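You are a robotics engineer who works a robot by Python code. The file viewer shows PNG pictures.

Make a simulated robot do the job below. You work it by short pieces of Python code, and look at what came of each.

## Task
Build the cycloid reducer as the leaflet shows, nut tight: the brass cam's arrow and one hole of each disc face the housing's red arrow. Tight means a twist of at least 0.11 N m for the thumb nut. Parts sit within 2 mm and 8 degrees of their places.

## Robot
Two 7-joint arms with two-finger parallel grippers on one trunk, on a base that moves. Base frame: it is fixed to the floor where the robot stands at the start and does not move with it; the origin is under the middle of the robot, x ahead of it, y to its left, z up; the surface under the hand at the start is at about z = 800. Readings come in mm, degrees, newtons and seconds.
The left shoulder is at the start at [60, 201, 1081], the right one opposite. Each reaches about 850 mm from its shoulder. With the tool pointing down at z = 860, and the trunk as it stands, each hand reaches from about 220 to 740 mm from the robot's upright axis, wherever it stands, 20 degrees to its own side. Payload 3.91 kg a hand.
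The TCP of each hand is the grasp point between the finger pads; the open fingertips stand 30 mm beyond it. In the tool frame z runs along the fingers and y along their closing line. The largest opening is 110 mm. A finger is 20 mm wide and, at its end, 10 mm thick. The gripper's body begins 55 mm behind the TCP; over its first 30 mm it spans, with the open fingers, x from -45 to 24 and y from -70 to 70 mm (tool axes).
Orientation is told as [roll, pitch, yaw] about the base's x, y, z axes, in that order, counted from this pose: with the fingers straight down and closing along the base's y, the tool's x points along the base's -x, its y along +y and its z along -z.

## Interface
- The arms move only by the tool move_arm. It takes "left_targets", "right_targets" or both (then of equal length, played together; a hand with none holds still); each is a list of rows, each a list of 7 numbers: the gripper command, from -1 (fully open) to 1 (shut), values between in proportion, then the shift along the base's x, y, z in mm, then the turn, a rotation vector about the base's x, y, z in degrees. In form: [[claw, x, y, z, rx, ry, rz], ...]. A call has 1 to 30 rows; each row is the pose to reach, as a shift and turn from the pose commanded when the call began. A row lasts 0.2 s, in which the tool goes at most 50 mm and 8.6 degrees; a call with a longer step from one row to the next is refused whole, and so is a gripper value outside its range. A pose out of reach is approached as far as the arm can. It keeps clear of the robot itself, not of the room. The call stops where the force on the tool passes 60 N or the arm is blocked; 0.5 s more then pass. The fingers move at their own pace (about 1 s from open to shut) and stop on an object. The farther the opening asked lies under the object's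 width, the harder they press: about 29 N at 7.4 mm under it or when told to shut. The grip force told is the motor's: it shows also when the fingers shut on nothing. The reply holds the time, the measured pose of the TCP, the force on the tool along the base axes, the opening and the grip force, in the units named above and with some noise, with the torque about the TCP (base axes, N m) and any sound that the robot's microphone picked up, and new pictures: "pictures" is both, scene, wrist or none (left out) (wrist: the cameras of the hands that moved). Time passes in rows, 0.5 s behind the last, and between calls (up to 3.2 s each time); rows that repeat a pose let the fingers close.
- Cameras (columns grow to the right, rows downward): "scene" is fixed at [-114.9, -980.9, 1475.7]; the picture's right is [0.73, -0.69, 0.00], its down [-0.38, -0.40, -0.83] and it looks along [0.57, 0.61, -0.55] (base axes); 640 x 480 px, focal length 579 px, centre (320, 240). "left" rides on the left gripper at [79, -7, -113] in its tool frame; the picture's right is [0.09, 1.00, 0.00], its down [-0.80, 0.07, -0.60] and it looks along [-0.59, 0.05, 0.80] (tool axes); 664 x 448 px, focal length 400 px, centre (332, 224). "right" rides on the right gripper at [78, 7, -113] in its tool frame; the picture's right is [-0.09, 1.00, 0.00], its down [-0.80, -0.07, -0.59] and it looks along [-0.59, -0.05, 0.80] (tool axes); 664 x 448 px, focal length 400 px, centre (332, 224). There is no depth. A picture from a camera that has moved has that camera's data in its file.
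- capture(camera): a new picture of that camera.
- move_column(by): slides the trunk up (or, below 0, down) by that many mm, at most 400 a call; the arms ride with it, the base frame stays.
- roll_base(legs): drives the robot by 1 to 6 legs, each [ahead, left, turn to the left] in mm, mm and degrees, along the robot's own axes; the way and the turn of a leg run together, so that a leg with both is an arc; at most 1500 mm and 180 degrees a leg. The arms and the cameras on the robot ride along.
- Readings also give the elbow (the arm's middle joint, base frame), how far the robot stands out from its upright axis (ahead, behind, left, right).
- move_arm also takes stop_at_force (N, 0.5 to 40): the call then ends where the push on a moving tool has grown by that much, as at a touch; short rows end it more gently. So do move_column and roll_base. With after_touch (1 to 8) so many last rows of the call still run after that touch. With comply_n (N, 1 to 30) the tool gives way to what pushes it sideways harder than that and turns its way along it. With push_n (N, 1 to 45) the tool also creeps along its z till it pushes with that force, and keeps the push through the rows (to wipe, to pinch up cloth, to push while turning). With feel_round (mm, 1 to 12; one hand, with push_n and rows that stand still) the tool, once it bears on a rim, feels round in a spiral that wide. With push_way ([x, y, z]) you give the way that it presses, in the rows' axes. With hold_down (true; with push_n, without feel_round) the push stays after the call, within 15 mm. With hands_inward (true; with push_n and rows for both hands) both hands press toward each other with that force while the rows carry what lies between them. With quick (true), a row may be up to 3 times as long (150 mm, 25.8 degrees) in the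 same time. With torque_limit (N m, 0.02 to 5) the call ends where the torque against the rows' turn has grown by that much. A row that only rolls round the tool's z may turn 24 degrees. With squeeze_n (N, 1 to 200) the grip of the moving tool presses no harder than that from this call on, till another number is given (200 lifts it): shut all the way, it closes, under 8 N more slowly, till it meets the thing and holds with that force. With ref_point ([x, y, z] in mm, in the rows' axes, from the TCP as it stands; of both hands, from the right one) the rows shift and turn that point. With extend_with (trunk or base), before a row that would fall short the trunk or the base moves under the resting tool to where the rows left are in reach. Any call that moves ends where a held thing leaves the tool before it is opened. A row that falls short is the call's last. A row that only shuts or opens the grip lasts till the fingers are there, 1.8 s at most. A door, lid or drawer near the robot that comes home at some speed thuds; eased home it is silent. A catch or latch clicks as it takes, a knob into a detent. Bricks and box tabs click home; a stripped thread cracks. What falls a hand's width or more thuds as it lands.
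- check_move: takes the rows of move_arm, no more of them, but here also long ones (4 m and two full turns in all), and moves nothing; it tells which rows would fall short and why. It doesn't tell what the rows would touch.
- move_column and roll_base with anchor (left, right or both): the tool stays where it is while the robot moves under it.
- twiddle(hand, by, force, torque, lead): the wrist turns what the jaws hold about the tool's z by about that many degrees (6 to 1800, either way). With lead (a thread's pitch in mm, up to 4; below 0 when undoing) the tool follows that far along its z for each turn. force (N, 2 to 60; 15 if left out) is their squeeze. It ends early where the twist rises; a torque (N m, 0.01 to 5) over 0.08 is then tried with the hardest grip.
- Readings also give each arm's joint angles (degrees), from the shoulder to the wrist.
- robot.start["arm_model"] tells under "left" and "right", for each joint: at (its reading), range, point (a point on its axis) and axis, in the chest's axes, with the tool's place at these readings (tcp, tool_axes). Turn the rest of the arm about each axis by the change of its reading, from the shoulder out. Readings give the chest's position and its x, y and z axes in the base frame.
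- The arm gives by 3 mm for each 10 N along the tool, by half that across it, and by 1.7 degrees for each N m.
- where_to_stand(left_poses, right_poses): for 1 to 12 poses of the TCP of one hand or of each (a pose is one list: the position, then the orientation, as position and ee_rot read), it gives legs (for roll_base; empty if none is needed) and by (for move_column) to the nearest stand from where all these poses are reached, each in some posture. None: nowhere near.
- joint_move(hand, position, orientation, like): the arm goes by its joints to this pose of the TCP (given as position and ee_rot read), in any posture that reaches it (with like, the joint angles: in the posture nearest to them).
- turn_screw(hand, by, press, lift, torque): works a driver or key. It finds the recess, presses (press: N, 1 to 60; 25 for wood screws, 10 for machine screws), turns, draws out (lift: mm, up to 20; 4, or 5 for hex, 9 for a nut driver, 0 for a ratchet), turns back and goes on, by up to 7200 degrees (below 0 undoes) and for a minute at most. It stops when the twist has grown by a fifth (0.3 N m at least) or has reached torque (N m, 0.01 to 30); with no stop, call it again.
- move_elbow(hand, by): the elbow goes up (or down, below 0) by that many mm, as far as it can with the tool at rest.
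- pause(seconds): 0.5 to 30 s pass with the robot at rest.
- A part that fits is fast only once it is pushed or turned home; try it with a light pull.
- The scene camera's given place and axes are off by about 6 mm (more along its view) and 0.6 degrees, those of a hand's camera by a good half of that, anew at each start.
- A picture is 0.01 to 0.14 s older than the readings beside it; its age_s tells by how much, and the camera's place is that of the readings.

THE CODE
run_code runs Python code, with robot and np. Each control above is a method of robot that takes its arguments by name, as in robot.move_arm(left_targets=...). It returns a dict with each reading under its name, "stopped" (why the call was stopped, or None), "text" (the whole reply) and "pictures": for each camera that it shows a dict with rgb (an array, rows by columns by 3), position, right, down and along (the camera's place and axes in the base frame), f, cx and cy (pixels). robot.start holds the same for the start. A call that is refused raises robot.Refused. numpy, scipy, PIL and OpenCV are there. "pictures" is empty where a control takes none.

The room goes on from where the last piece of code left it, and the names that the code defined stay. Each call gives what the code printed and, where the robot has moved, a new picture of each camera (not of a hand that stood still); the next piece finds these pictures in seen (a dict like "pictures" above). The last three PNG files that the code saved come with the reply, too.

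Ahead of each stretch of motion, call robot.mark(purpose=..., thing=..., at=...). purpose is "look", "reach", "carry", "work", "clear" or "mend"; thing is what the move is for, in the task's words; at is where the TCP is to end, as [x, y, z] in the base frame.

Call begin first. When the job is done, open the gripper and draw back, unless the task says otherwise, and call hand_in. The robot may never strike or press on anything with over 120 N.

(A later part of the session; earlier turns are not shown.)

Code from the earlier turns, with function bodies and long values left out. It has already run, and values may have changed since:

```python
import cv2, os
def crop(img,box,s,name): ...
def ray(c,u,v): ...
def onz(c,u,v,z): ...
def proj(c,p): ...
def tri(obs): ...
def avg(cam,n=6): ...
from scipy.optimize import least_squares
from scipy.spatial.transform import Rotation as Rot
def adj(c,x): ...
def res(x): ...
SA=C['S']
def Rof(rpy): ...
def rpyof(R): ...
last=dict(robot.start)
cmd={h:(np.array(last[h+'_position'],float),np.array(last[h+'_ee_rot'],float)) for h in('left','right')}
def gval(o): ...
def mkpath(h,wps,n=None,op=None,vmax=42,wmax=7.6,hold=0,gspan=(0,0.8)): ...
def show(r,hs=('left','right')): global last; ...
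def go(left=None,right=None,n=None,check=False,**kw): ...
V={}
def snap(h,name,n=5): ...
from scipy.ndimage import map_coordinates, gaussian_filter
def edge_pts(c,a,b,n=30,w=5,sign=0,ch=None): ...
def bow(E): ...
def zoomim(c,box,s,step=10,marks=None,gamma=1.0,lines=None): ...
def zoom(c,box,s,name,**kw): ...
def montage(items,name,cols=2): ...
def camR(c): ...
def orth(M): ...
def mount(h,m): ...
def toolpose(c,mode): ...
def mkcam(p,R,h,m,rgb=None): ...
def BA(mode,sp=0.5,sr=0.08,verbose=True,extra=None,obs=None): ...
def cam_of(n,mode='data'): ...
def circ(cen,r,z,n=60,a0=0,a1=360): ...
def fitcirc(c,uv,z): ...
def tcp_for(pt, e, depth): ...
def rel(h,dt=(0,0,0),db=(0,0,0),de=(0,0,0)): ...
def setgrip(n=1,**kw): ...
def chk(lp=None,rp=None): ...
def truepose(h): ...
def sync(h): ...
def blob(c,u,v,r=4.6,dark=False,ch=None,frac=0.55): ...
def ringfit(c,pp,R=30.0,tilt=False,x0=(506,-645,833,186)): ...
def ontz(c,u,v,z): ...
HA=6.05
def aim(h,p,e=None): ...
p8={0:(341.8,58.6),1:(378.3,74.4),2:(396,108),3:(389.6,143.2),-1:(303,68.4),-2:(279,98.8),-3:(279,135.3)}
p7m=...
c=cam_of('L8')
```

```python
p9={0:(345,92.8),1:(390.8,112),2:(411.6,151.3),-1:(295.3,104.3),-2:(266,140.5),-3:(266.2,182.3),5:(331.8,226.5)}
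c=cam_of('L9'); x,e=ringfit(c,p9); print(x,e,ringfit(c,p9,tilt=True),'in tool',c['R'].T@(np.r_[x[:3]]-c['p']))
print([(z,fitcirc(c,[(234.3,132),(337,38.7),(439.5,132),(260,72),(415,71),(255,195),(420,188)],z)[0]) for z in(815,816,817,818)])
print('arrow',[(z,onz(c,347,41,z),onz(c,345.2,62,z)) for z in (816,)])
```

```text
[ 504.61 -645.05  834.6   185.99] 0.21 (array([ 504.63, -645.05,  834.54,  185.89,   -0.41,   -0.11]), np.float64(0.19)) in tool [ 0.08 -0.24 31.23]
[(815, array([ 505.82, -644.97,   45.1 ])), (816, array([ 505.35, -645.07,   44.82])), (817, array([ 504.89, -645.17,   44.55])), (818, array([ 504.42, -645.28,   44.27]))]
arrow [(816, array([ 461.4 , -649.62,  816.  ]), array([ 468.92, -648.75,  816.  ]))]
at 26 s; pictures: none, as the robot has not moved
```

```python
def cyc(R=30.,rp=3.9,e=2.,N=10,n=180):
    t=np.linspace(0,2*np.pi,n,endpoint=False)
    X=R*np.cos(t)-e*np.cos(N*t); Y=R*np.sin(t)-e*np.sin(N*t)
    dX=-R*np.sin(t)+e*N*np.sin(N*t); dY=R*np.cos(t)-e*N*np.cos(N*t); L=np.hypot(dX,dY)
    return np.c_[X-rp*dY/L,Y+rp*dX/L]     # valley at angle 0
def projs(c,Q):
    q=np.asarray(Q,float)-c['position']; z=q@c['along']
    return np.c_[c['cx']+c['f']*(q@c['right'])/z,c['cy']+c['f']*(q@c['down'])/z]
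def disc_curves(kind,rp=3.9,rh=11.35,rb=18.,rs=4.5,e=2.):
    o=cyc(rp=rp,e=e); 
    if kind=='orange': o=-o
    a=np.linspace(0,2*np.pi,40,endpoint=False); u=np.c_[np.cos(a),np.sin(a)]
    cs=[o,(u*rh)[::-1]]+[(u[::2]*rs+rb*np.array([np.cos(b),np.sin(b)]))[::-1] for b in np.radians([0,120,240])]
    return cs   # material on the left of travel
def place(cs,x,z,tilt=(0,0)):
    Rm=Rot.from_rotvec([tilt[0],tilt[1],0],degrees=True).as_matrix()@Rot.from_euler('z',x[2],degrees=True).as_matrix()
    return [np.c_[q,np.zeros(len(q))]@Rm.T+[x[0],x[1],z] for q in cs]
def colmap(c,kind):
    g=c['rgb'].astype(float)
    return {'orange':g[...,0]-g[...,2],'blue':g[...,2]-g[...,0],'green':g[...,1]-g[...,0]*.5-g[...,2]*.5,'yellow':(g[...,0]+g[...,1])/2-g[...,2],'grey':g.mean(2),'dark':-g.mean(2)}[kind]
def edgefit(c,model,x0,g,ws=(4,2.5,1.5,1.2),mask=None,prior=None,thr=0.35):
    x=np.array(x0,float)
    for w in ws:
        cur=[projs(c,q) for q in model(x)]; Pn=np.vstack(cur)
        T=np.vstack([np.roll(q,-1,0)-np.roll(q,1,0) for q in cur]); T/=np.linalg.norm(T,axis=1)[:,None]
        N=np.c_[-T[:,1],T[:,0]]   # outward (seen from above)
        ss=np.arange(-w-1,w+1.01,.1)
        pr=map_coordinates(g,[Pn[:,1,None]+N[:,1,None]*ss-.5,Pn[:,0,None]+N[:,0,None]*ss-.5],order=3,mode='nearest')
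        d=-np.gradient(gaussian_filter(pr,(0,4)),axis=1)[:,10:-10]; k=d.argmax(1); st=d.max(1); off=ss[10:-10][k]
        ok=(Pn[:,0]>3)&(Pn[:,0]<660)&(Pn[:,1]>3)&(Pn[:,1]<445)&(k>0)&(k<d.shape[1]-1)
        if mask is not None: ok&=mask(Pn)
        ok&=st>thr*np.percentile(st[ok],75)
        E=Pn+N*off[:,None]
        f=lambda y:np.r_[(((projs(c,np.vstack(model(y)))-E)*N).sum(1))[ok]/.3,prior(y) if prior else []]
        s=least_squares(f,x,loss='soft_l1',x_scale=0.1,diff_step=None); x=s.x
    return x,round(float(np.sqrt(np.mean(s.fun**2))*.3),2),int(ok.sum())
def lines(c,cs): return [np.vstack([projs(c,q),projs(c,q[:1])]) for q in cs]
c=cam_of('L6'); cen=onz(c,464,84.5,806.5); h=onz(c,441.5,80,806.5)-cen; a0=np.degrees(np.arctan2(h[1],h[0]))
mod=lambda x:place(disc_curves('orange',*x[3:8]),x,806.5)
xo,e,n=edgefit(c,mod,[cen[0],cen[1],a0,3.9,11.35,18,4.5,2.],colmap(c,'orange')); print('orange',xo,e,n)
zoom(c,(415,35,515,130),9,'a.png',lines=lines(c,mod(xo)))
c=cam_of('L8'); cen=onz(c,54,39,806.5); h=onz(c,86,71,806.5)-cen; a0=np.degrees(np.arctan2(h[1],h[0]))
mod=lambda x:place(disc_curves('blue',*x[3:8]),x,806.5)
xb,e,n=edgefit(c,mod,[cen[0],cen[1],a0,3.9,11.35,18,4.5,2.],colmap(c,'blue')); print('blue',xb,e,n)
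zoom(c,(0,0,130,110),8,'b.png',lines=lines(c,mod(xb)))
```

```text
orange [ 513.85 -473.29  -89.66    3.82   11.19   17.97    4.19    1.92] 0.24 279
blue [ 500.86 -791.68   45.43    3.79   11.27   18.04    4.28    1.97] 0.1 200
at 26 s; pictures: a.png, b.png
```

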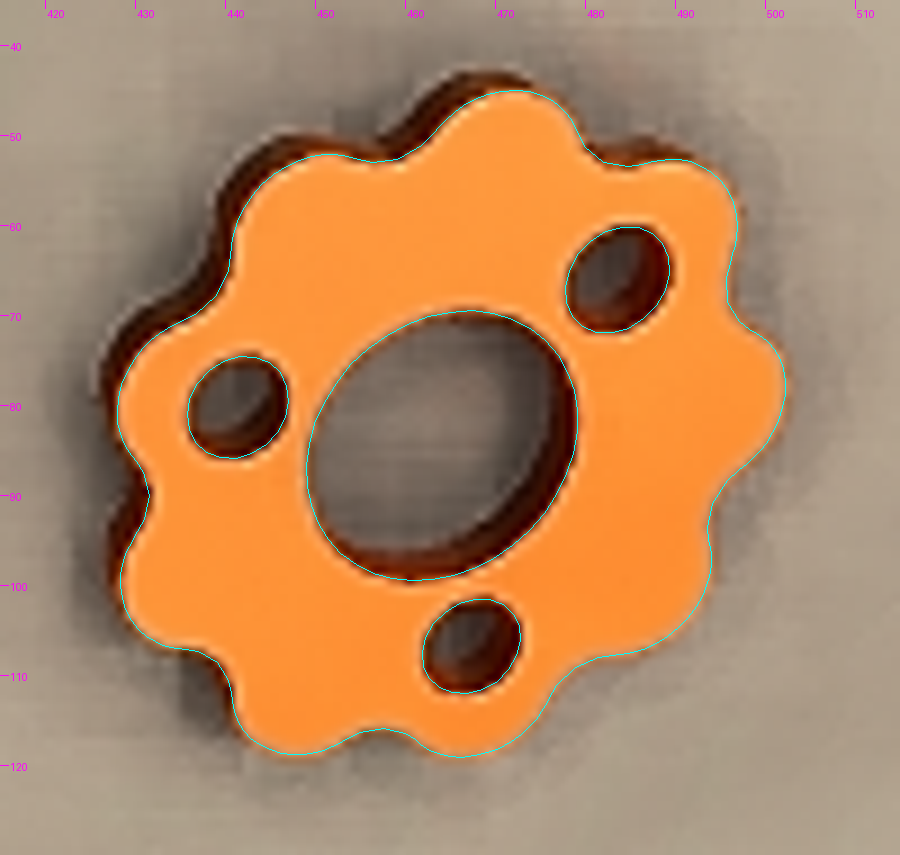

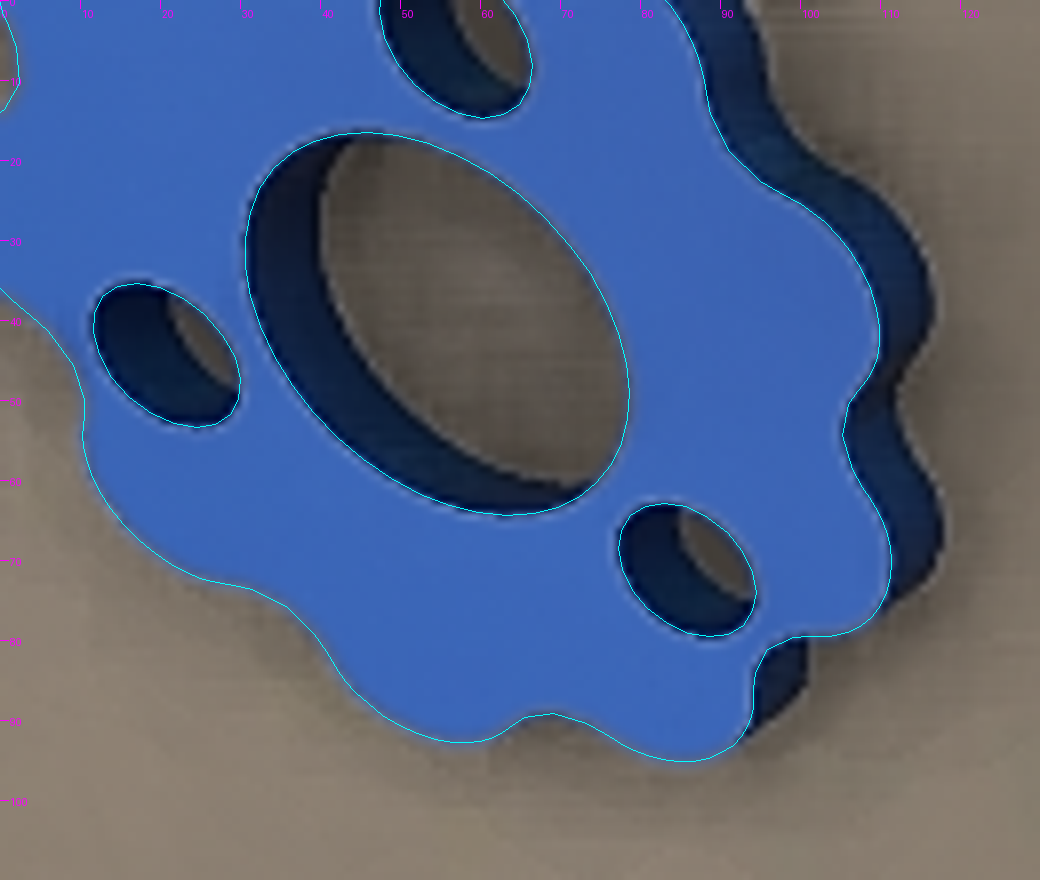

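```python
DP=(3.8,11.28,18.0,4.28,2.0)
c=cam_of('L8')
print('thickness',[(z,onz(c,116.5,38,z),onz(c,109.8,41,806.5)) for z in(799.5,800.5)])
c=cam_of('R6'); print('table end',onz(c,206,53,800),onz(c,541,236,800))
c=cam_of('R5'); print('skirting',onz(c,0,42,0),onz(c,190,124,0))
print('wheel',onz(SA,601,436,808))
cmd['left']=(np.array([505.2,-645.2,865.8]),np.array([0,0,6.0]))
Lw=dict(wps=[((505.2,-645.2,895),(0,0,6)),((504,-700,912),(0,0,-4)),((502,-791,875),(0,0,-24.6))],op=72,gspan=(0.3,0.9),vmax=30)
go(left=Lw,check=True)
print(last['left_elbow'],last['right_elbow'])
```

```text
thickness [(799.5, array([ 495.57, -763.96,  799.5 ]), array([ 495.66, -764.32,  806.5 ])), (800.5, array([ 495.29, -763.51,  800.5 ]), array([ 495.66, -764.32,  806.5 ]))]
table end [  443.06 -1039.86   800.  ] [ 876.5  -993.68  800.  ]
skirting [  -53.7  -1193.37     0.  ] [  460.89 -1119.19     0.  ]
wheel [ 517.46 -882.33  808.  ]
10 rows every row is in reach
[365.3, -479.8, 1300.0] [197.8, -903.7, 1386.1]
at 26 s; pictures: scene
```

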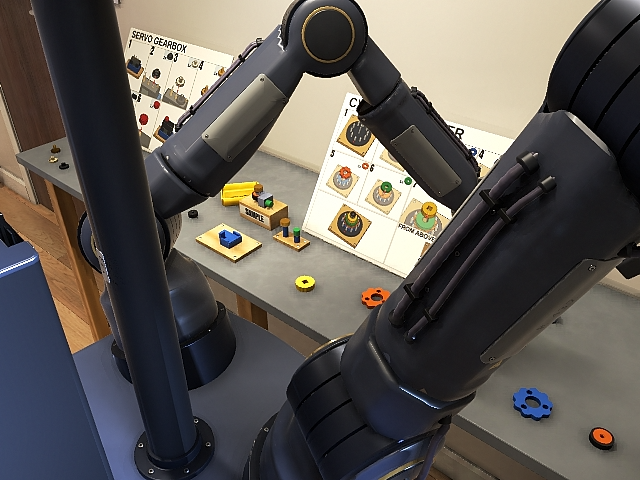

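```python
robot.mark(purpose='clear',thing='brass cam',at=[505,-645,900])
r=setgrip(left=20)
robot.mark(purpose='reach',thing='blue disc',at=[501,-792,833])
Lw=dict(wps=[((505.2,-645.2,900),(0,0,6)),((504,-705,912),(0,0,-5)),((502,-791,872),(0,0,-24.6))],op=72,gspan=(0.3,0.9),vmax=30)
r=go(left=Lw)
print(truepose('left'))
snap('left','L10')
c=cam_of('L10')
body=lambda P:P[:,1]<258+(P[:,0]-65)*0.054-3
def fingmask(c,op,m=1.5):
    polys=[]
    for s in(-1,1):
        for y1,z0,z1 in((10.5,30,8),(16,12,-55)):
            Q=[c['p']+c['R']@np.array([x,s*(op/2+y),z]) for x in(-10,10.2) for y in(0,y1) for z in(z0,z1)]
            polys.append(cv2.convexHull(projs(c,Q).astype(np.float32)))
    def f(P):
        return body(P)&np.array([all(cv2.pointPolygonTest(q,(float(u),float(v)),True)<-m for q in polys) for u,v in P])
    return f
mod=lambda x:place(disc_curves('blue',*DP),x,x[3])
xb,e,n=edgefit(c,mod,[500.9,-791.7,45.4,806.5],colmap(c,'blue'),ws=(6,3,1.5,1.2),mask=fingmask(c,72)); print('blue',xb,e,n,'in tool',c['R'].T@(xb[[0,1,3]]-c['p']))
zoom(c,(230,40,450,220),5,'b.png',lines=lines(c,mod(xb)))
```

```text
t 26.9 stopped: None
left [504.5, -643.6, 865.9] [0.1, 0.0, 6.0] F [0.1, -0.1, 0.4] T [0.01, -0.01, -0.02] open 20.7 gf 0.2 q [-37.7, 59.8, -4.8, 90.9, -18.3, 42.5, 55.8]
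left joints allow a turn about the tool's z of: [260.0, -170.0] | robot x, y, heading: [73.4, -576.0, -0.2] | chest position: [77.4, -575.3, 1080.8]
t 29.4 stopped: None
left [502.1, -790.3, 872.5] [0.0, 0.3, -24.7] F [0.0, -0.3, 0.3] T [0.02, 0.0, 0.01] open 71.5 gf 0.1 q [-44.5, 75.1, 4.7, 63.3, -21.5, 58.6, 35.7]
left joints allow a turn about the tool's z of: [220.0, -170.0] | robot x, y, heading: [73.4, -576.0, -0.2] | chest position: [77.4, -575.7, 1080.8]
left err [0.1 0.7 0.5] [ 0.   0.3 -0.1]
(array([ 500.45, -790.14,  871.17]), array([ -0.03,   0.24, -24.77]))
L10 cam in tool [  80.29   -7.38 -111.58]
blue [ 499.4  -790.63   45.41  806.1 ] 0.14 269 in tool [ 0.48 -0.85 65.08]
at 29 s; pictures: scene, left, b.png
```

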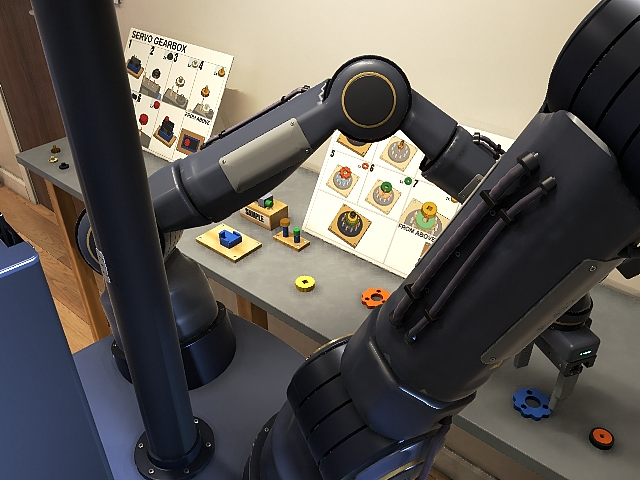

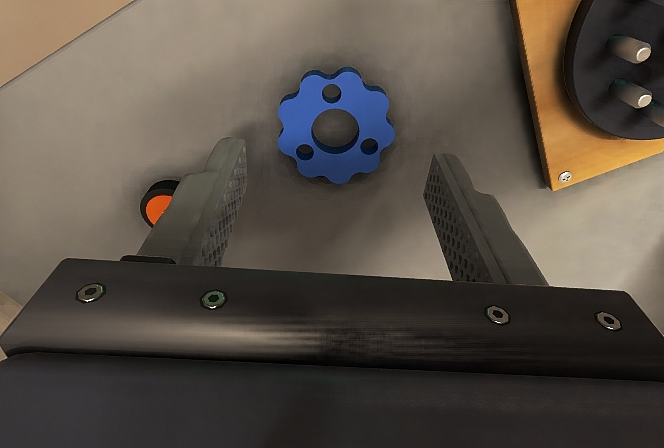

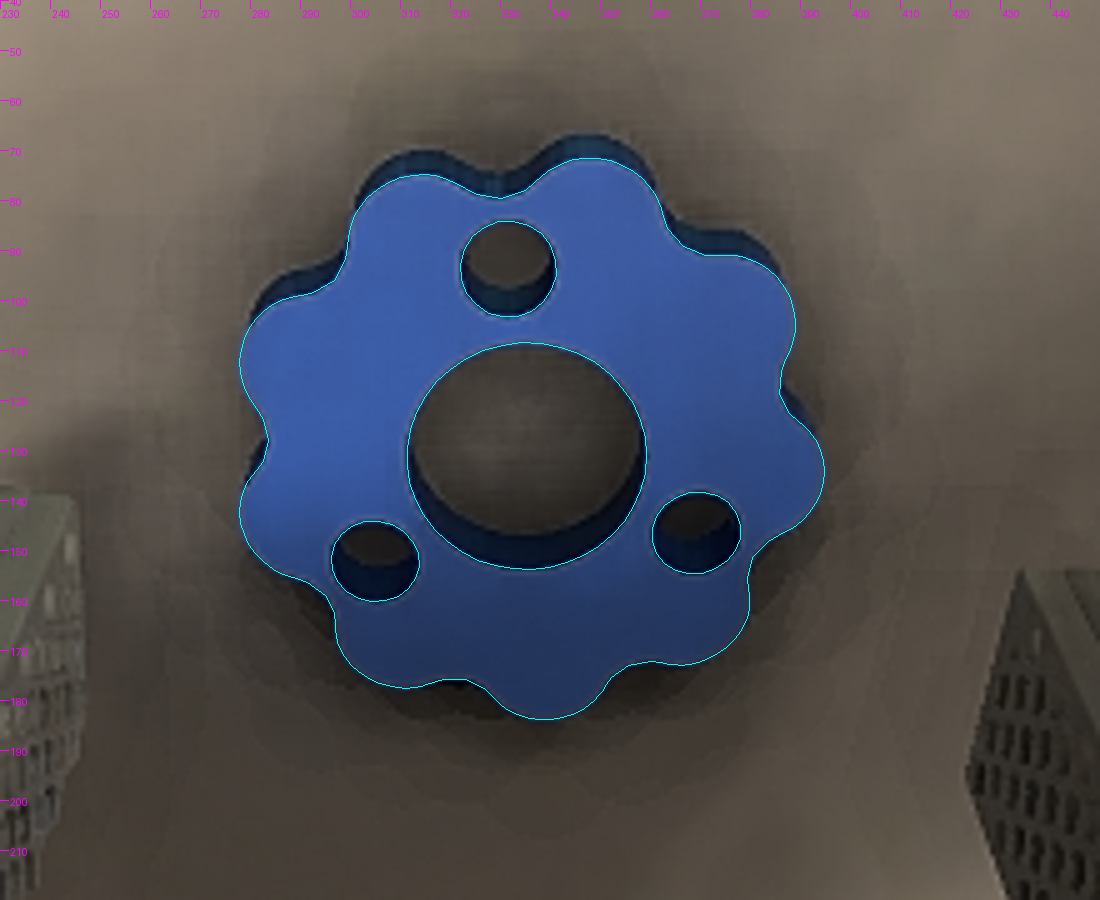

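```python
r=go(left=dict(wps=[rel('left',dt=(0.45,-0.1,38.4),de=(0,0,0.1))],op=64,vmax=14))
snap('left','L11')
def fitdisc(n,kind,x0,op,tilt=False,ws=(6,3,1.5,1.2),usemask=None):
    c=cam_of(n)
    mod=(lambda x:place(disc_curves(kind,*DP),x,x[3],x[4:6])) if tilt else (lambda x:place(disc_curves(kind,*DP),x,x[3]))
    x,e,k=edgefit(c,mod,list(x0[:4])+([0,0] if tilt else []),colmap(c,kind),ws=ws,mask=usemask or fingmask(c,op))
    t=c['R'].T@(x[[0,1,3]]-c['p']); print(n,kind,x,'rms',e,k,'in tool',t,'rel yaw',round(x[2]-rpyof(c['R'])[2],2))
    return x,t,c,mod
xb,t,c,mod=fitdisc('L11','blue',xb,64)
zoom(c,(230,80,450,240),5,'b.png',lines=lines(c,mod(xb)))
```

```text
t 30.6 stopped: None
left [499.8, -787.9, 834.8] [0.1, 0.2, -24.4] F [-0.6, 0.1, 0.1] T [-0.03, -0.02, -0.05] open 64.6 gf 0.0 q [-43.9, 79.1, 3.9, 62.9, -21.9, 54.8, 36.1]
left joints allow a turn about the tool's z of: [220.0, -170.0] | robot x, y, heading: [73.5, -576.0, -0.2] | chest position: [77.4, -575.8, 1080.9]
left err [-1.75  3.    1.2 ] [0.1 0.2 0.1]
L11 cam in tool [  76.54   -8.65 -111.65]
L11 blue [ 500.17 -791.28   45.46  806.95] rms 0.16 261 in tool [ 0.06 -0.78 26.36] rel yaw 69.91
at 31 s; pictures: scene, left, b.png
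```

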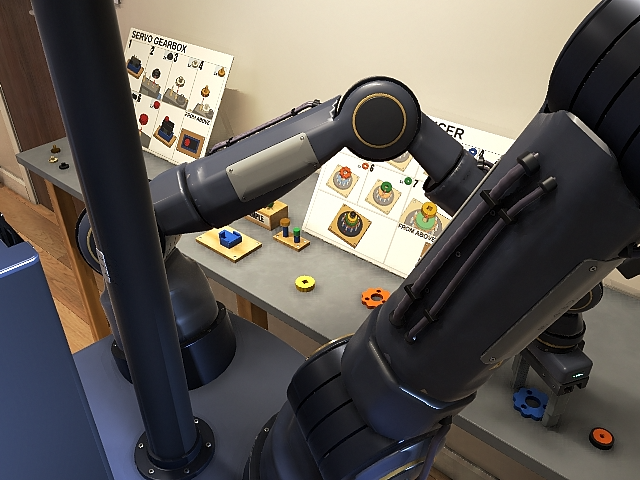

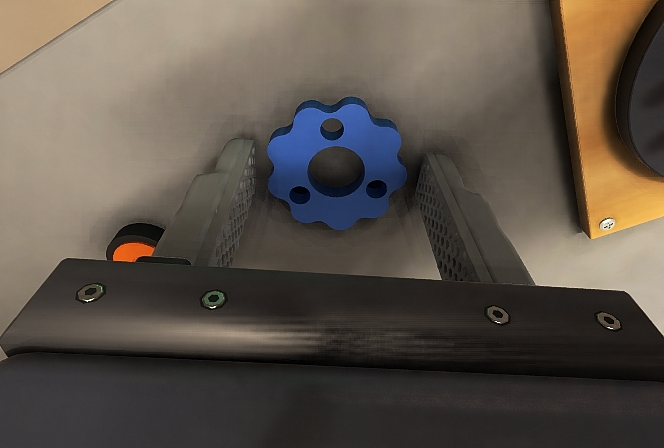

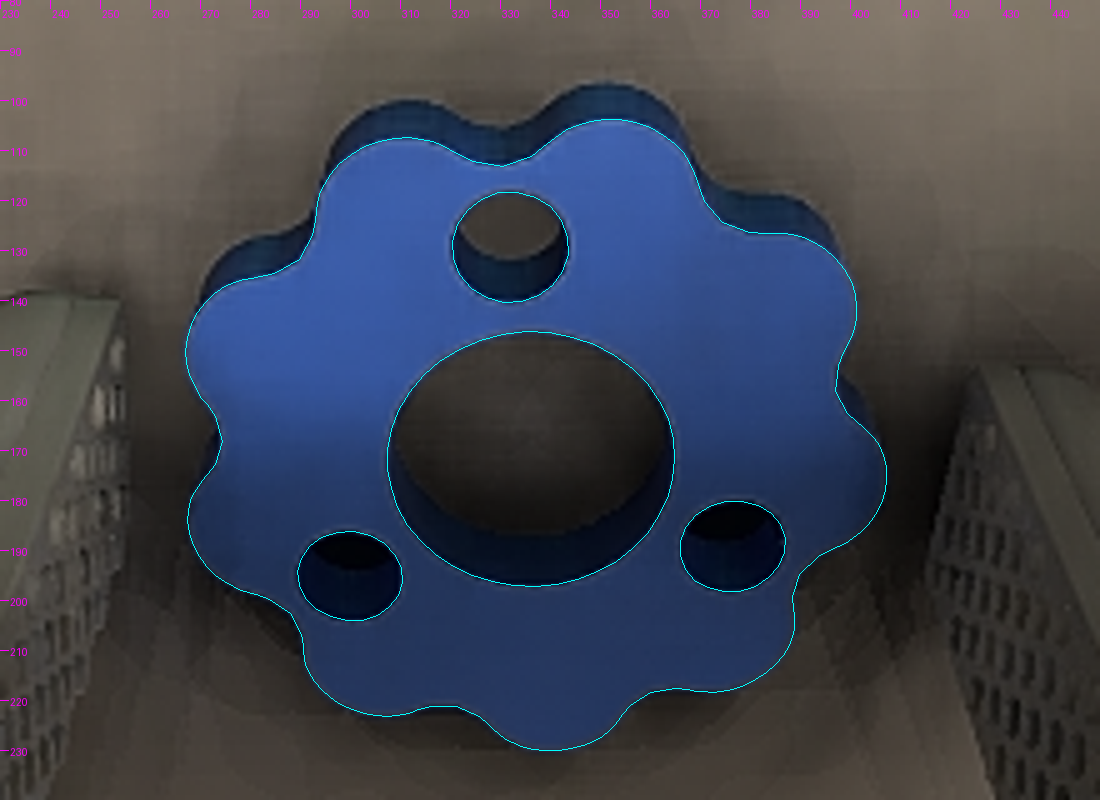

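```python
r=setgrip(left=0)
snap('left','L12')
xb,t,c,mod=fitdisc('L12','blue',xb,54,tilt=True,ws=(3,1.5,1.2))
zoom(c,(230,80,450,240),5,'b.png',lines=lines(c,mod(xb)))
```

```text
t 31.6 stopped: None
left [499.7, -787.6, 835.1] [0.1, 0.2, -24.4] F [-1.0, -0.7, -0.4] T [-0.01, 0.04, 0.02] open 53.6 gf 29.3 q [-43.9, 79.0, 3.9, 63.0, -21.9, 54.8, 36.1]
left joints allow a turn about the tool's z of: [220.0, -170.0] | robot x, y, heading: [73.4, -576.0, -0.2] | chest position: [77.4, -575.8, 1080.8]
L12 cam in tool [  76.58   -8.56 -111.65]
L12 blue [ 499.71 -790.49   45.69  807.29   -0.2     0.14] rms 0.17 231 in tool [ 0.58 -0.52 26.34] rel yaw 70.14
at 32 s; pictures: scene, left, b.png
```

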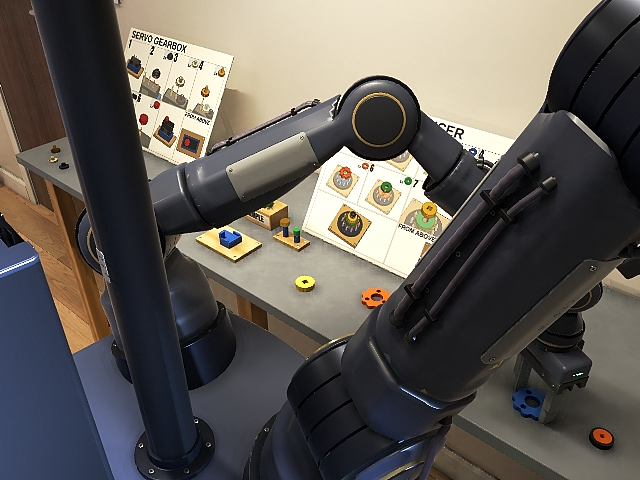

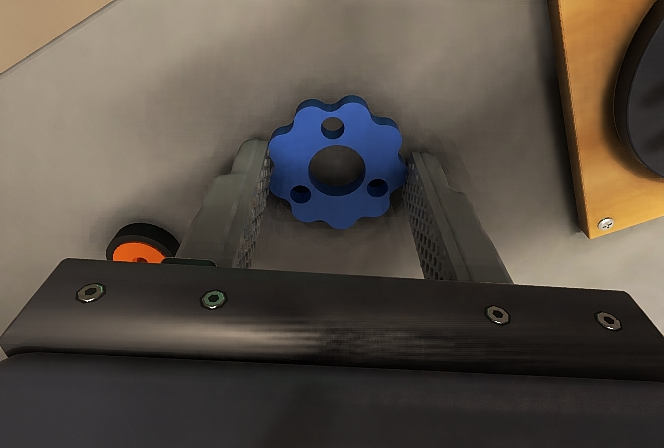

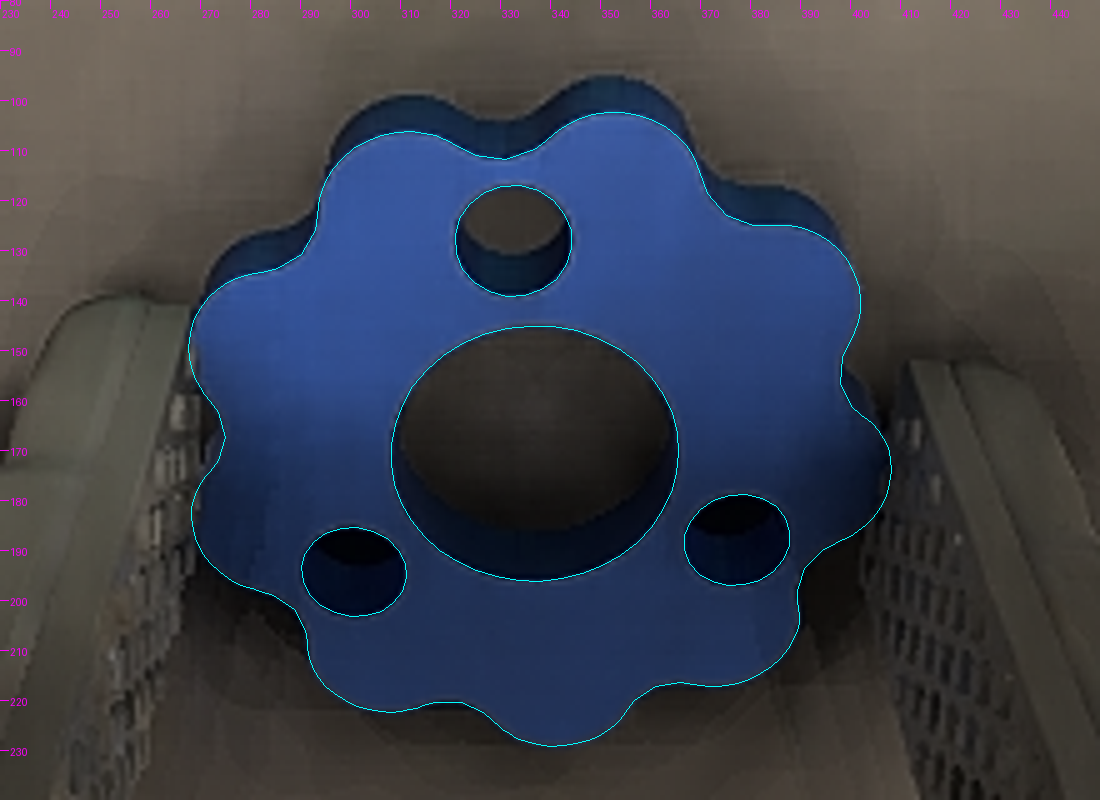

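```python
robot.mark(purpose='carry',thing='blue disc onto the brass cam',at=[504.4,-645,865])
r=go(left=dict(wps=[((501.5,-785,870),(0,0,-23)),((503,-715,910),(0,0,-12)),((504.4,-645,904),(0,0,-4.1))],vmax=28))
print(truepose('left'))
snap('left','L13')
c=cam_of('L13'); p=c['p']+c['R']@t
xb,t,c,mod=fitdisc('L13','blue',[p[0],p[1],186,p[2]],54,tilt=True,ws=(3,1.5,1.2))
zoom(c,(200,0,480,240),4,'b.png',lines=lines(c,mod(xb)),gamma=.7)
```

```text
t 34.1 stopped: None
left [504.7, -643.8, 904.1] [0.2, 0.1, -3.8] F [0.0, -0.3, 0.5] T [-0.03, 0.0, 0.02] open 53.6 gf 29.0 q [-37.3, 55.3, -2.2, 90.6, -19.8, 47.9, 47.0]
left joints allow a turn about the tool's z of: [250.0, -180.0] | robot x, y, heading: [73.4, -576.0, -0.2] | chest position: [77.4, -575.3, 1081.4]
left err [0.3 1.2 0.1] [0.2 0.1 0.3]
(array([ 505.54, -644.76,  903.24]), array([ 0.17, -0.01, -4.07]))
L13 cam in tool [  77.94   -7.48 -111.99]
L13 blue [ 504.94 -645.16  186.01  876.82   -0.06   -0.06] rms 0.19 218 in tool [ 0.57 -0.52 26.41] rel yaw 190.09
at 34 s; pictures: scene, left, b.png
```

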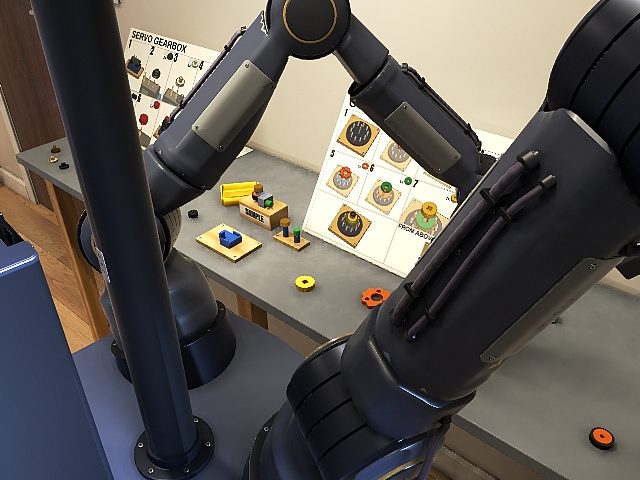

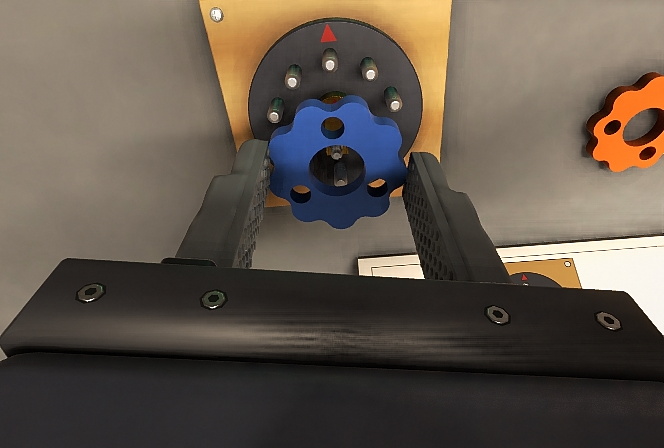

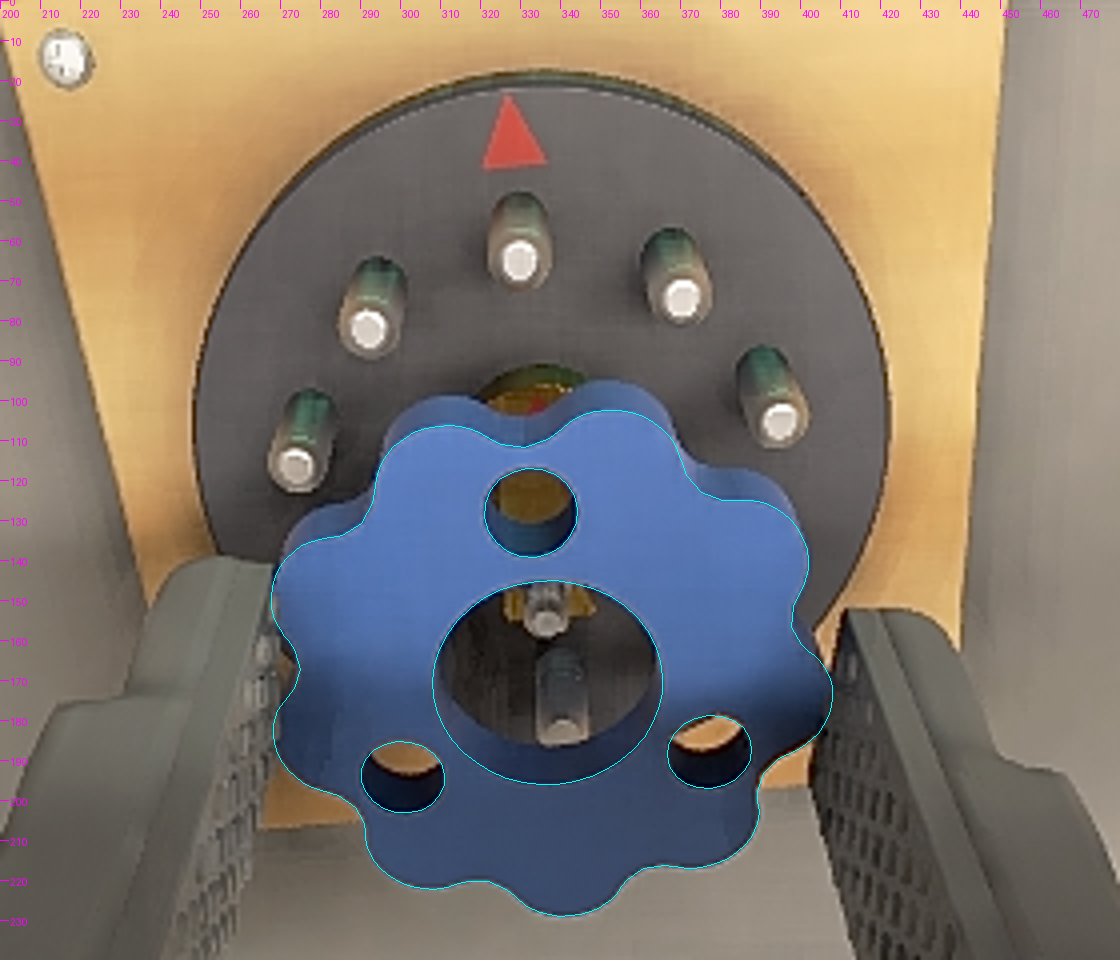

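```python
ua=np.linspace(0,2*np.pi,20,endpoint=False); UC=np.c_[np.cos(ua),np.sin(ua)]
def ringmodel(ks,centre=False):
    def mod(x):
        cs=[np.c_[UC*x[4]+30*np.array([np.cos(np.radians(x[2]-36*k)),np.sin(np.radians(x[2]-36*k))])+x[:2],np.full(20,x[3])] for k in ks]
        if centre: cs.append(np.c_[UC*x[5]+x[:2],np.full(20,x[3]+27.3)])
        return cs
    return mod
def fitring(n,ks,x0=(505.8,-645.3,186,834.2),ws=(4,2.5,1.5,1.0),centre=False,mask=None,c=None):
    c=c or cam_of(n); mod=ringmodel(ks,centre)
    g=c['rgb'].astype(float).min(2)
    # coarse shift by bright tops
    x0=np.r_[x0[:4],2.1,1.6]; best=None
    gs=gaussian_filter(g,2.0)
    for dx in np.arange(-3,3.1,.5):
        for dy in np.arange(-3,3.1,.5):
            Q=projs(c,np.array([q.mean(0) for q in mod(x0+[dx,dy,0,0,0,0])])); v=map_coordinates(gs,[Q[:,1]-.5,Q[:,0]-.5],order=1).sum()
            if best is None or v>best[0]: best=(v,dx,dy)
    x0[:2]+=best[1:]
    x,e,k=edgefit(c,mod,x0,g,ws=(2,1.5,1.0),mask=mask,prior=lambda y:[(y[5]-1.6)/.3])
    print(n,'ring',x,'rms',e,k,'in tool',c['R'].T@(x[[0,1,3]]-c['p']))
    return x,mod
for n,ks in(('L7',range(-4,5)),('L7',range(-2,3)),('L8',range(-3,4)),('L8',range(-2,3)),('L9',range(-2,3)),('L13',range(-2,3))): xr,rm=fitring(n,ks)
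xr2,rm2=fitring('L13',range(-2,3),centre=True)
c=cam_of('L13')
zoom(c,(250,30,420,200),6,'b.png',lines=lines(c,rm2(xr2)),gamma=.7)
def offs(xd,xr,sg):
    a=np.radians(xr[2]); tgt=xr[:2]+sg*2*np.array([np.cos(a),np.sin(a)]); d=tgt-xd[:2]; print('need shift',d,'turn',round(xr[2]-xd[2],2),'disc top over pin tops',round(xd[3]-xr[3],2)); return d
offs(xb,xr,1);offs(xb,xr2,1)
```

```text
L7 ring [ 506.15 -645.24  185.95  833.78    2.05    1.6 ] rms 0.27 160 in tool [ 9.77  1.39 96.73]
L7 ring [ 506.16 -645.22  185.94  833.61    2.02    1.6 ] rms 0.27 100 in tool [ 9.75  1.41 96.91]
L8 ring [ 506.08 -645.52  185.96  833.52    2.04    1.6 ] rms 0.27 123 in tool [-0.15 -0.16 79.55]
L8 ring [ 506.08 -645.5   185.98  833.44    2.02    1.6 ] rms 0.24 95 in tool [-0.15 -0.15 79.62]
L9 ring [ 504.86 -644.89  186.07  833.8     1.99    1.6 ] rms 0.3 83 in tool [-0.18 -0.1  32.04]
L13 ring [ 506.11 -645.01  186.    832.69    2.01    1.6 ] rms 0.18 99 in tool [-0.57 -0.43 70.54]
L13 ring [ 506.04 -645.01  186.    833.03    2.01    1.33] rms 0.29 112 in tool [-0.5  -0.43 70.21]
need shift [-0.82 -0.07] turn -0.02 disc top over pin tops 44.13
need shift [-0.9  -0.06] turn -0.01 disc top over pin tops 43.79
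at 34 s; pictures: b.png
```

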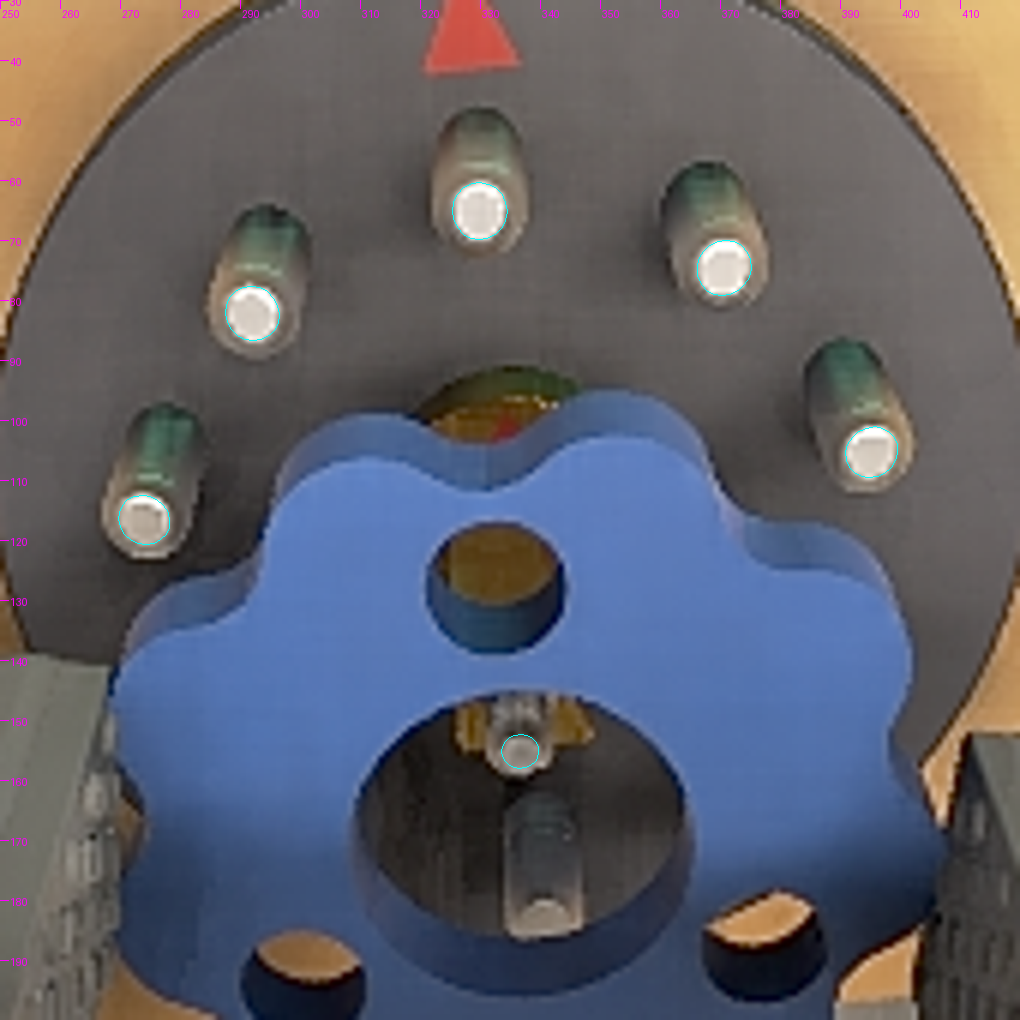

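```python
r=go(left=dict(wps=[rel('left',db=(-0.85,-0.07,-20),de=(-0.1,0,0)),rel('left',db=(-0.85,-0.07,-39.6),de=(-0.1,0,0))],vmax=6),stop_at_force=4)
print(truepose('left'))
snap('left','L14')
c=cam_of('L14'); p=c['p']+c['R']@t
xb,t,c,mod=fitdisc('L14','blue',[p[0],p[1],186,p[2]],54,tilt=True,ws=(3,1.5,1.2))
xr,rm=fitring('L14',range(-1,2))
offs(xb,xr,1)
zoom(c,(220,30,460,250),5,'b.png',lines=lines(c,mod(xb))+lines(c,ringmodel(range(10),True)(xr)),gamma=.7)
```

```text
t 36.9 stopped: stopped in row 9 (left hand): the force on the tool changed by as much as was asked; the commanded pose now lies on the row's line, as far along as the tool got
left [504.8, -643.5, 864.8] [-0.1, 0.0, -4.0] F [0.9, 0.3, 0.7] T [-0.01, -0.01, 0.0] open 53.6 gf 28.8 q [-36.5, 59.9, -3.1, 90.9, -20.5, 42.7, 47.5]
left joints allow a turn about the tool's z of: [250.0, -180.0] | robot x, y, heading: [73.4, -576.0, -0.2] | chest position: [77.5, -575.3, 1081.4] | stopped in row 9 (left hand): the force on the tool changed by as much as was asked; the commanded pose now lies on the row's line, as far along as the tool got
left err [0. 0. 0.] [0. 0. 0.]
(array([ 504.71, -644.95,  865.87]), array([-0.07,  0.09, -4.09]))
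L14 cam in tool [  78.42   -8.39 -114.19]
L14 blue [ 504.08 -645.45  186.04  839.49   -0.23    0.39] rms 0.14 212 in tool [ 0.55 -0.52 26.38] rel yaw 190.12
L14 ring [ 503.34 -645.02  185.37  837.43    2.17    1.6 ] rms 0.38 20 in tool [ 1.32 -0.14 28.44]
need shift [-2.74  0.24] turn -0.67 disc top over pin tops 2.06
at 37 s; pictures: scene, left, b.png
```

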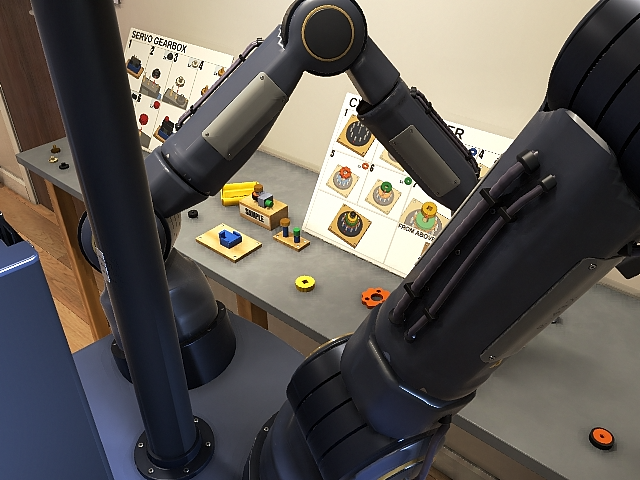

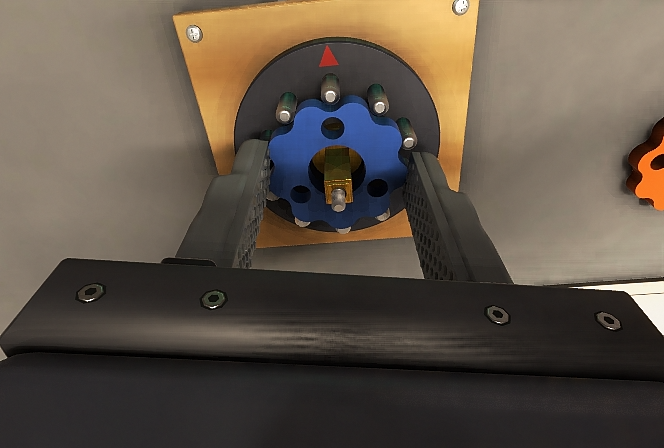

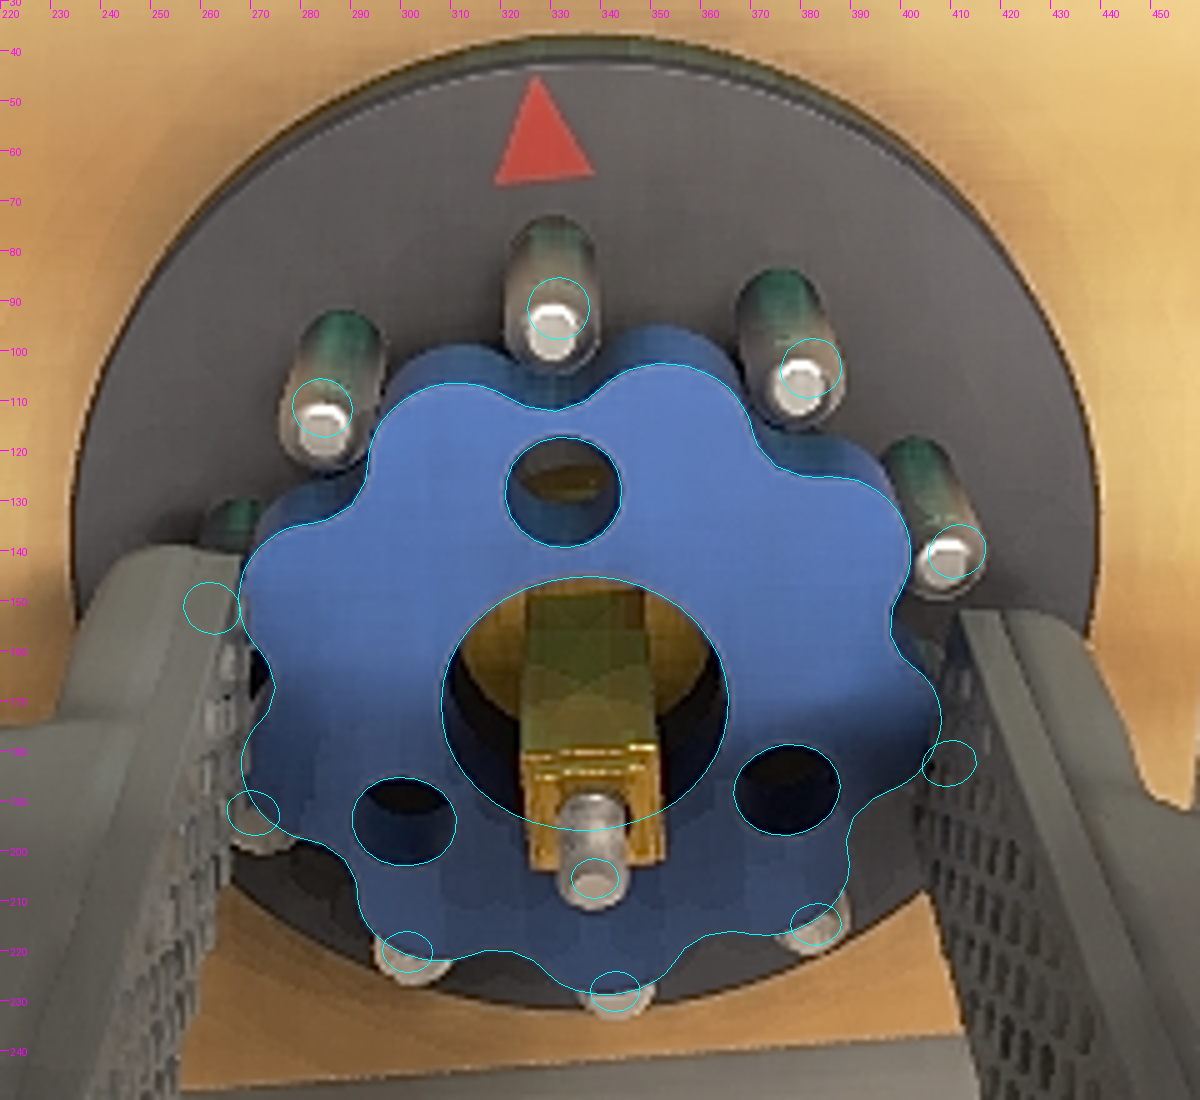

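```python
def ringfit2(n,pp,extra=None,x0=(505.8,-645.3,186,834),c=None):
    c=c or cam_of(n)
    def P3(x,q): a=np.radians(x[2]); return np.array([x[0]+q[0]*np.cos(a)-q[1]*np.sin(a),x[1]+q[0]*np.sin(a)+q[1]*np.cos(a),x[3]+q[2]])
    L=[((30*np.cos(np.radians(-36*k)),30*np.sin(np.radians(-36*k)),0),uv) for k,uv in pp.items()]+(extra or [])
    s=least_squares(lambda x:np.concatenate([proj(c,P3(x,q))-uv for q,uv in L]),np.array(x0,float))
    print(n,'ring',s.x,'res',np.round(s.fun,1),'in tool',c['R'].T@(s.x[[0,1,3]]-c['p'])); return s.x
def toH(x,p):
    a=np.radians(x[2]); d=np.array(p)-x[[0,1,3]]; return np.array([d[0]*np.cos(a)+d[1]*np.sin(a),-d[0]*np.sin(a)+d[1]*np.cos(a),d[2]])
xr=ringfit2('L14',{0:(330.3,96.3),1:(380,107.3),2:(409.3,142.5),-1:(284.4,116)},[((0,0,27.3),(338.8,206))]); offs(xb,xr,1)
xr=ringfit2('L14',{0:(330.3,96.3),1:(380,107.3),2:(409.3,142.5),-1:(284.4,116)}); offs(xb,xr,1)
zoom(c,(220,30,460,250),5,'b.png',lines=lines(c,ringmodel(range(10),True)(np.r_[xr,2,1.4])),gamma=.7)
```

```text
L14 ring [ 505.92 -645.05  186.1   834.16] res [ 0.2 -0.1 -0.2 -0.2 -0.4 -0.3  0.5 -0.1 -0.1  0.8] in tool [-1.27  0.02 31.71]
need shift [-0.15  0.18] turn 0.07 disc top over pin tops 5.33
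L14 ring [ 505.56 -645.13  186.08  835.31] res [ 0.1 -0.1 -0.  -0.1 -0.   0.1  0.   0.1] in tool [-0.91 -0.09 30.55]
need shift [-0.51  0.11] turn 0.05 disc top over pin tops 4.18
at 37 s; pictures: b.png
```

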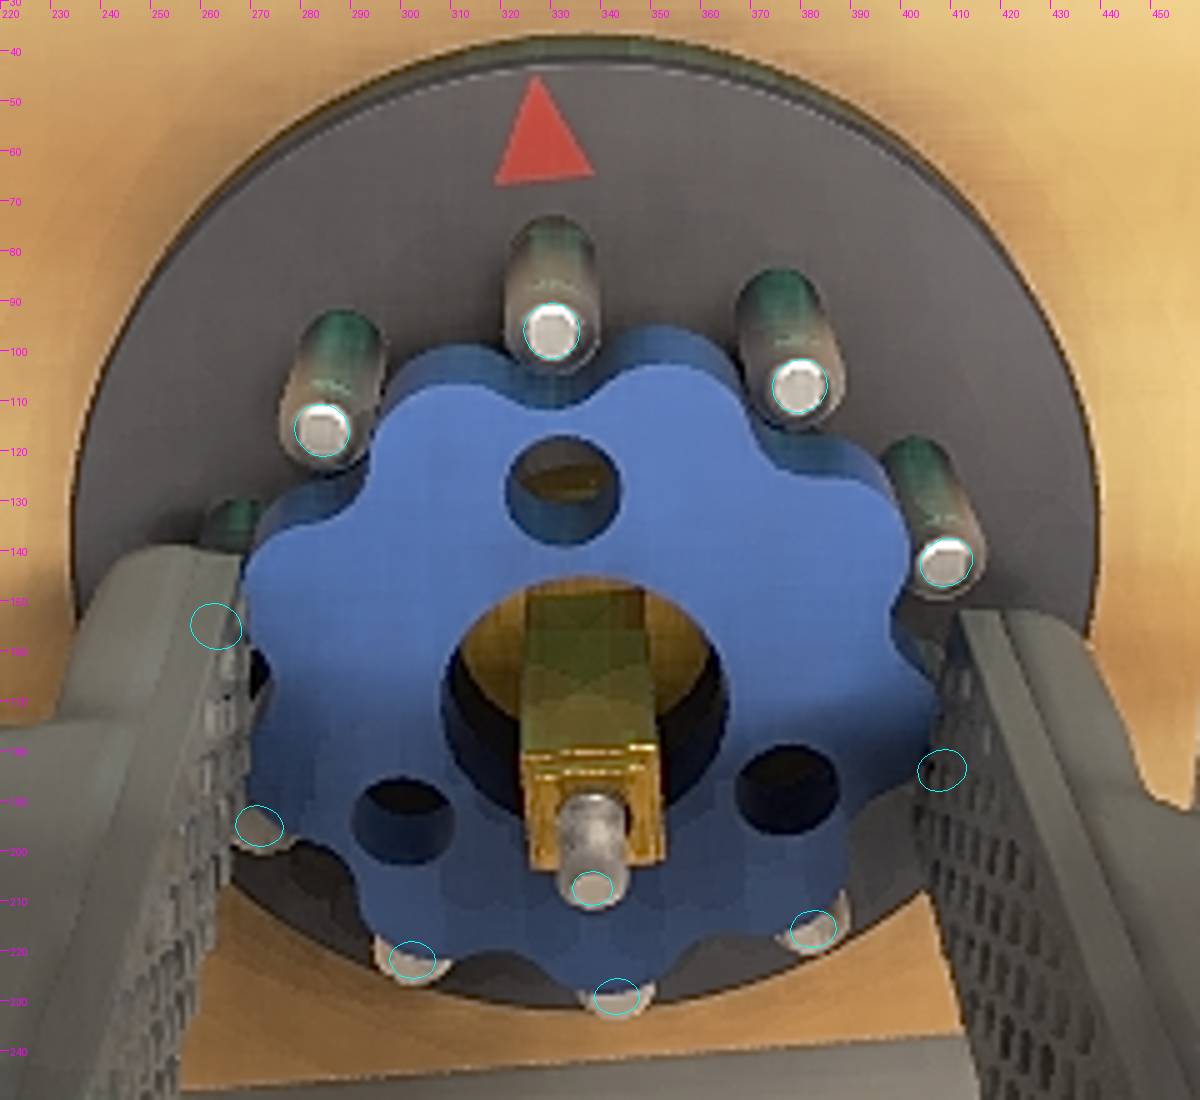

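```python
robot.mark(purpose='clear',thing='blue disc',at=[504.7,-645,865])
r=setgrip(left=62)
snap('left','L15')
zoom(V['L15'],(220,30,460,250),5,'b.png',gamma=.7)
```

```text
t 37.4 stopped: None
left [503.1, -644.2, 866.2] [0.0, 0.0, -4.0] F [-0.1, -0.4, -0.2] T [0.01, -0.01, 0.01] open 62.7 gf 0.1 q [-36.7, 59.9, -3.1, 91.1, -20.4, 42.7, 47.6]
left joints allow a turn about the tool's z of: [250.0, -180.0] | robot x, y, heading: [73.4, -576.0, -0.2] | chest position: [77.3, -575.4, 1081.4]
L15 cam in tool [  78.41   -8.39 -112.7 ]
at 37 s; pictures: scene, left, b.png
```

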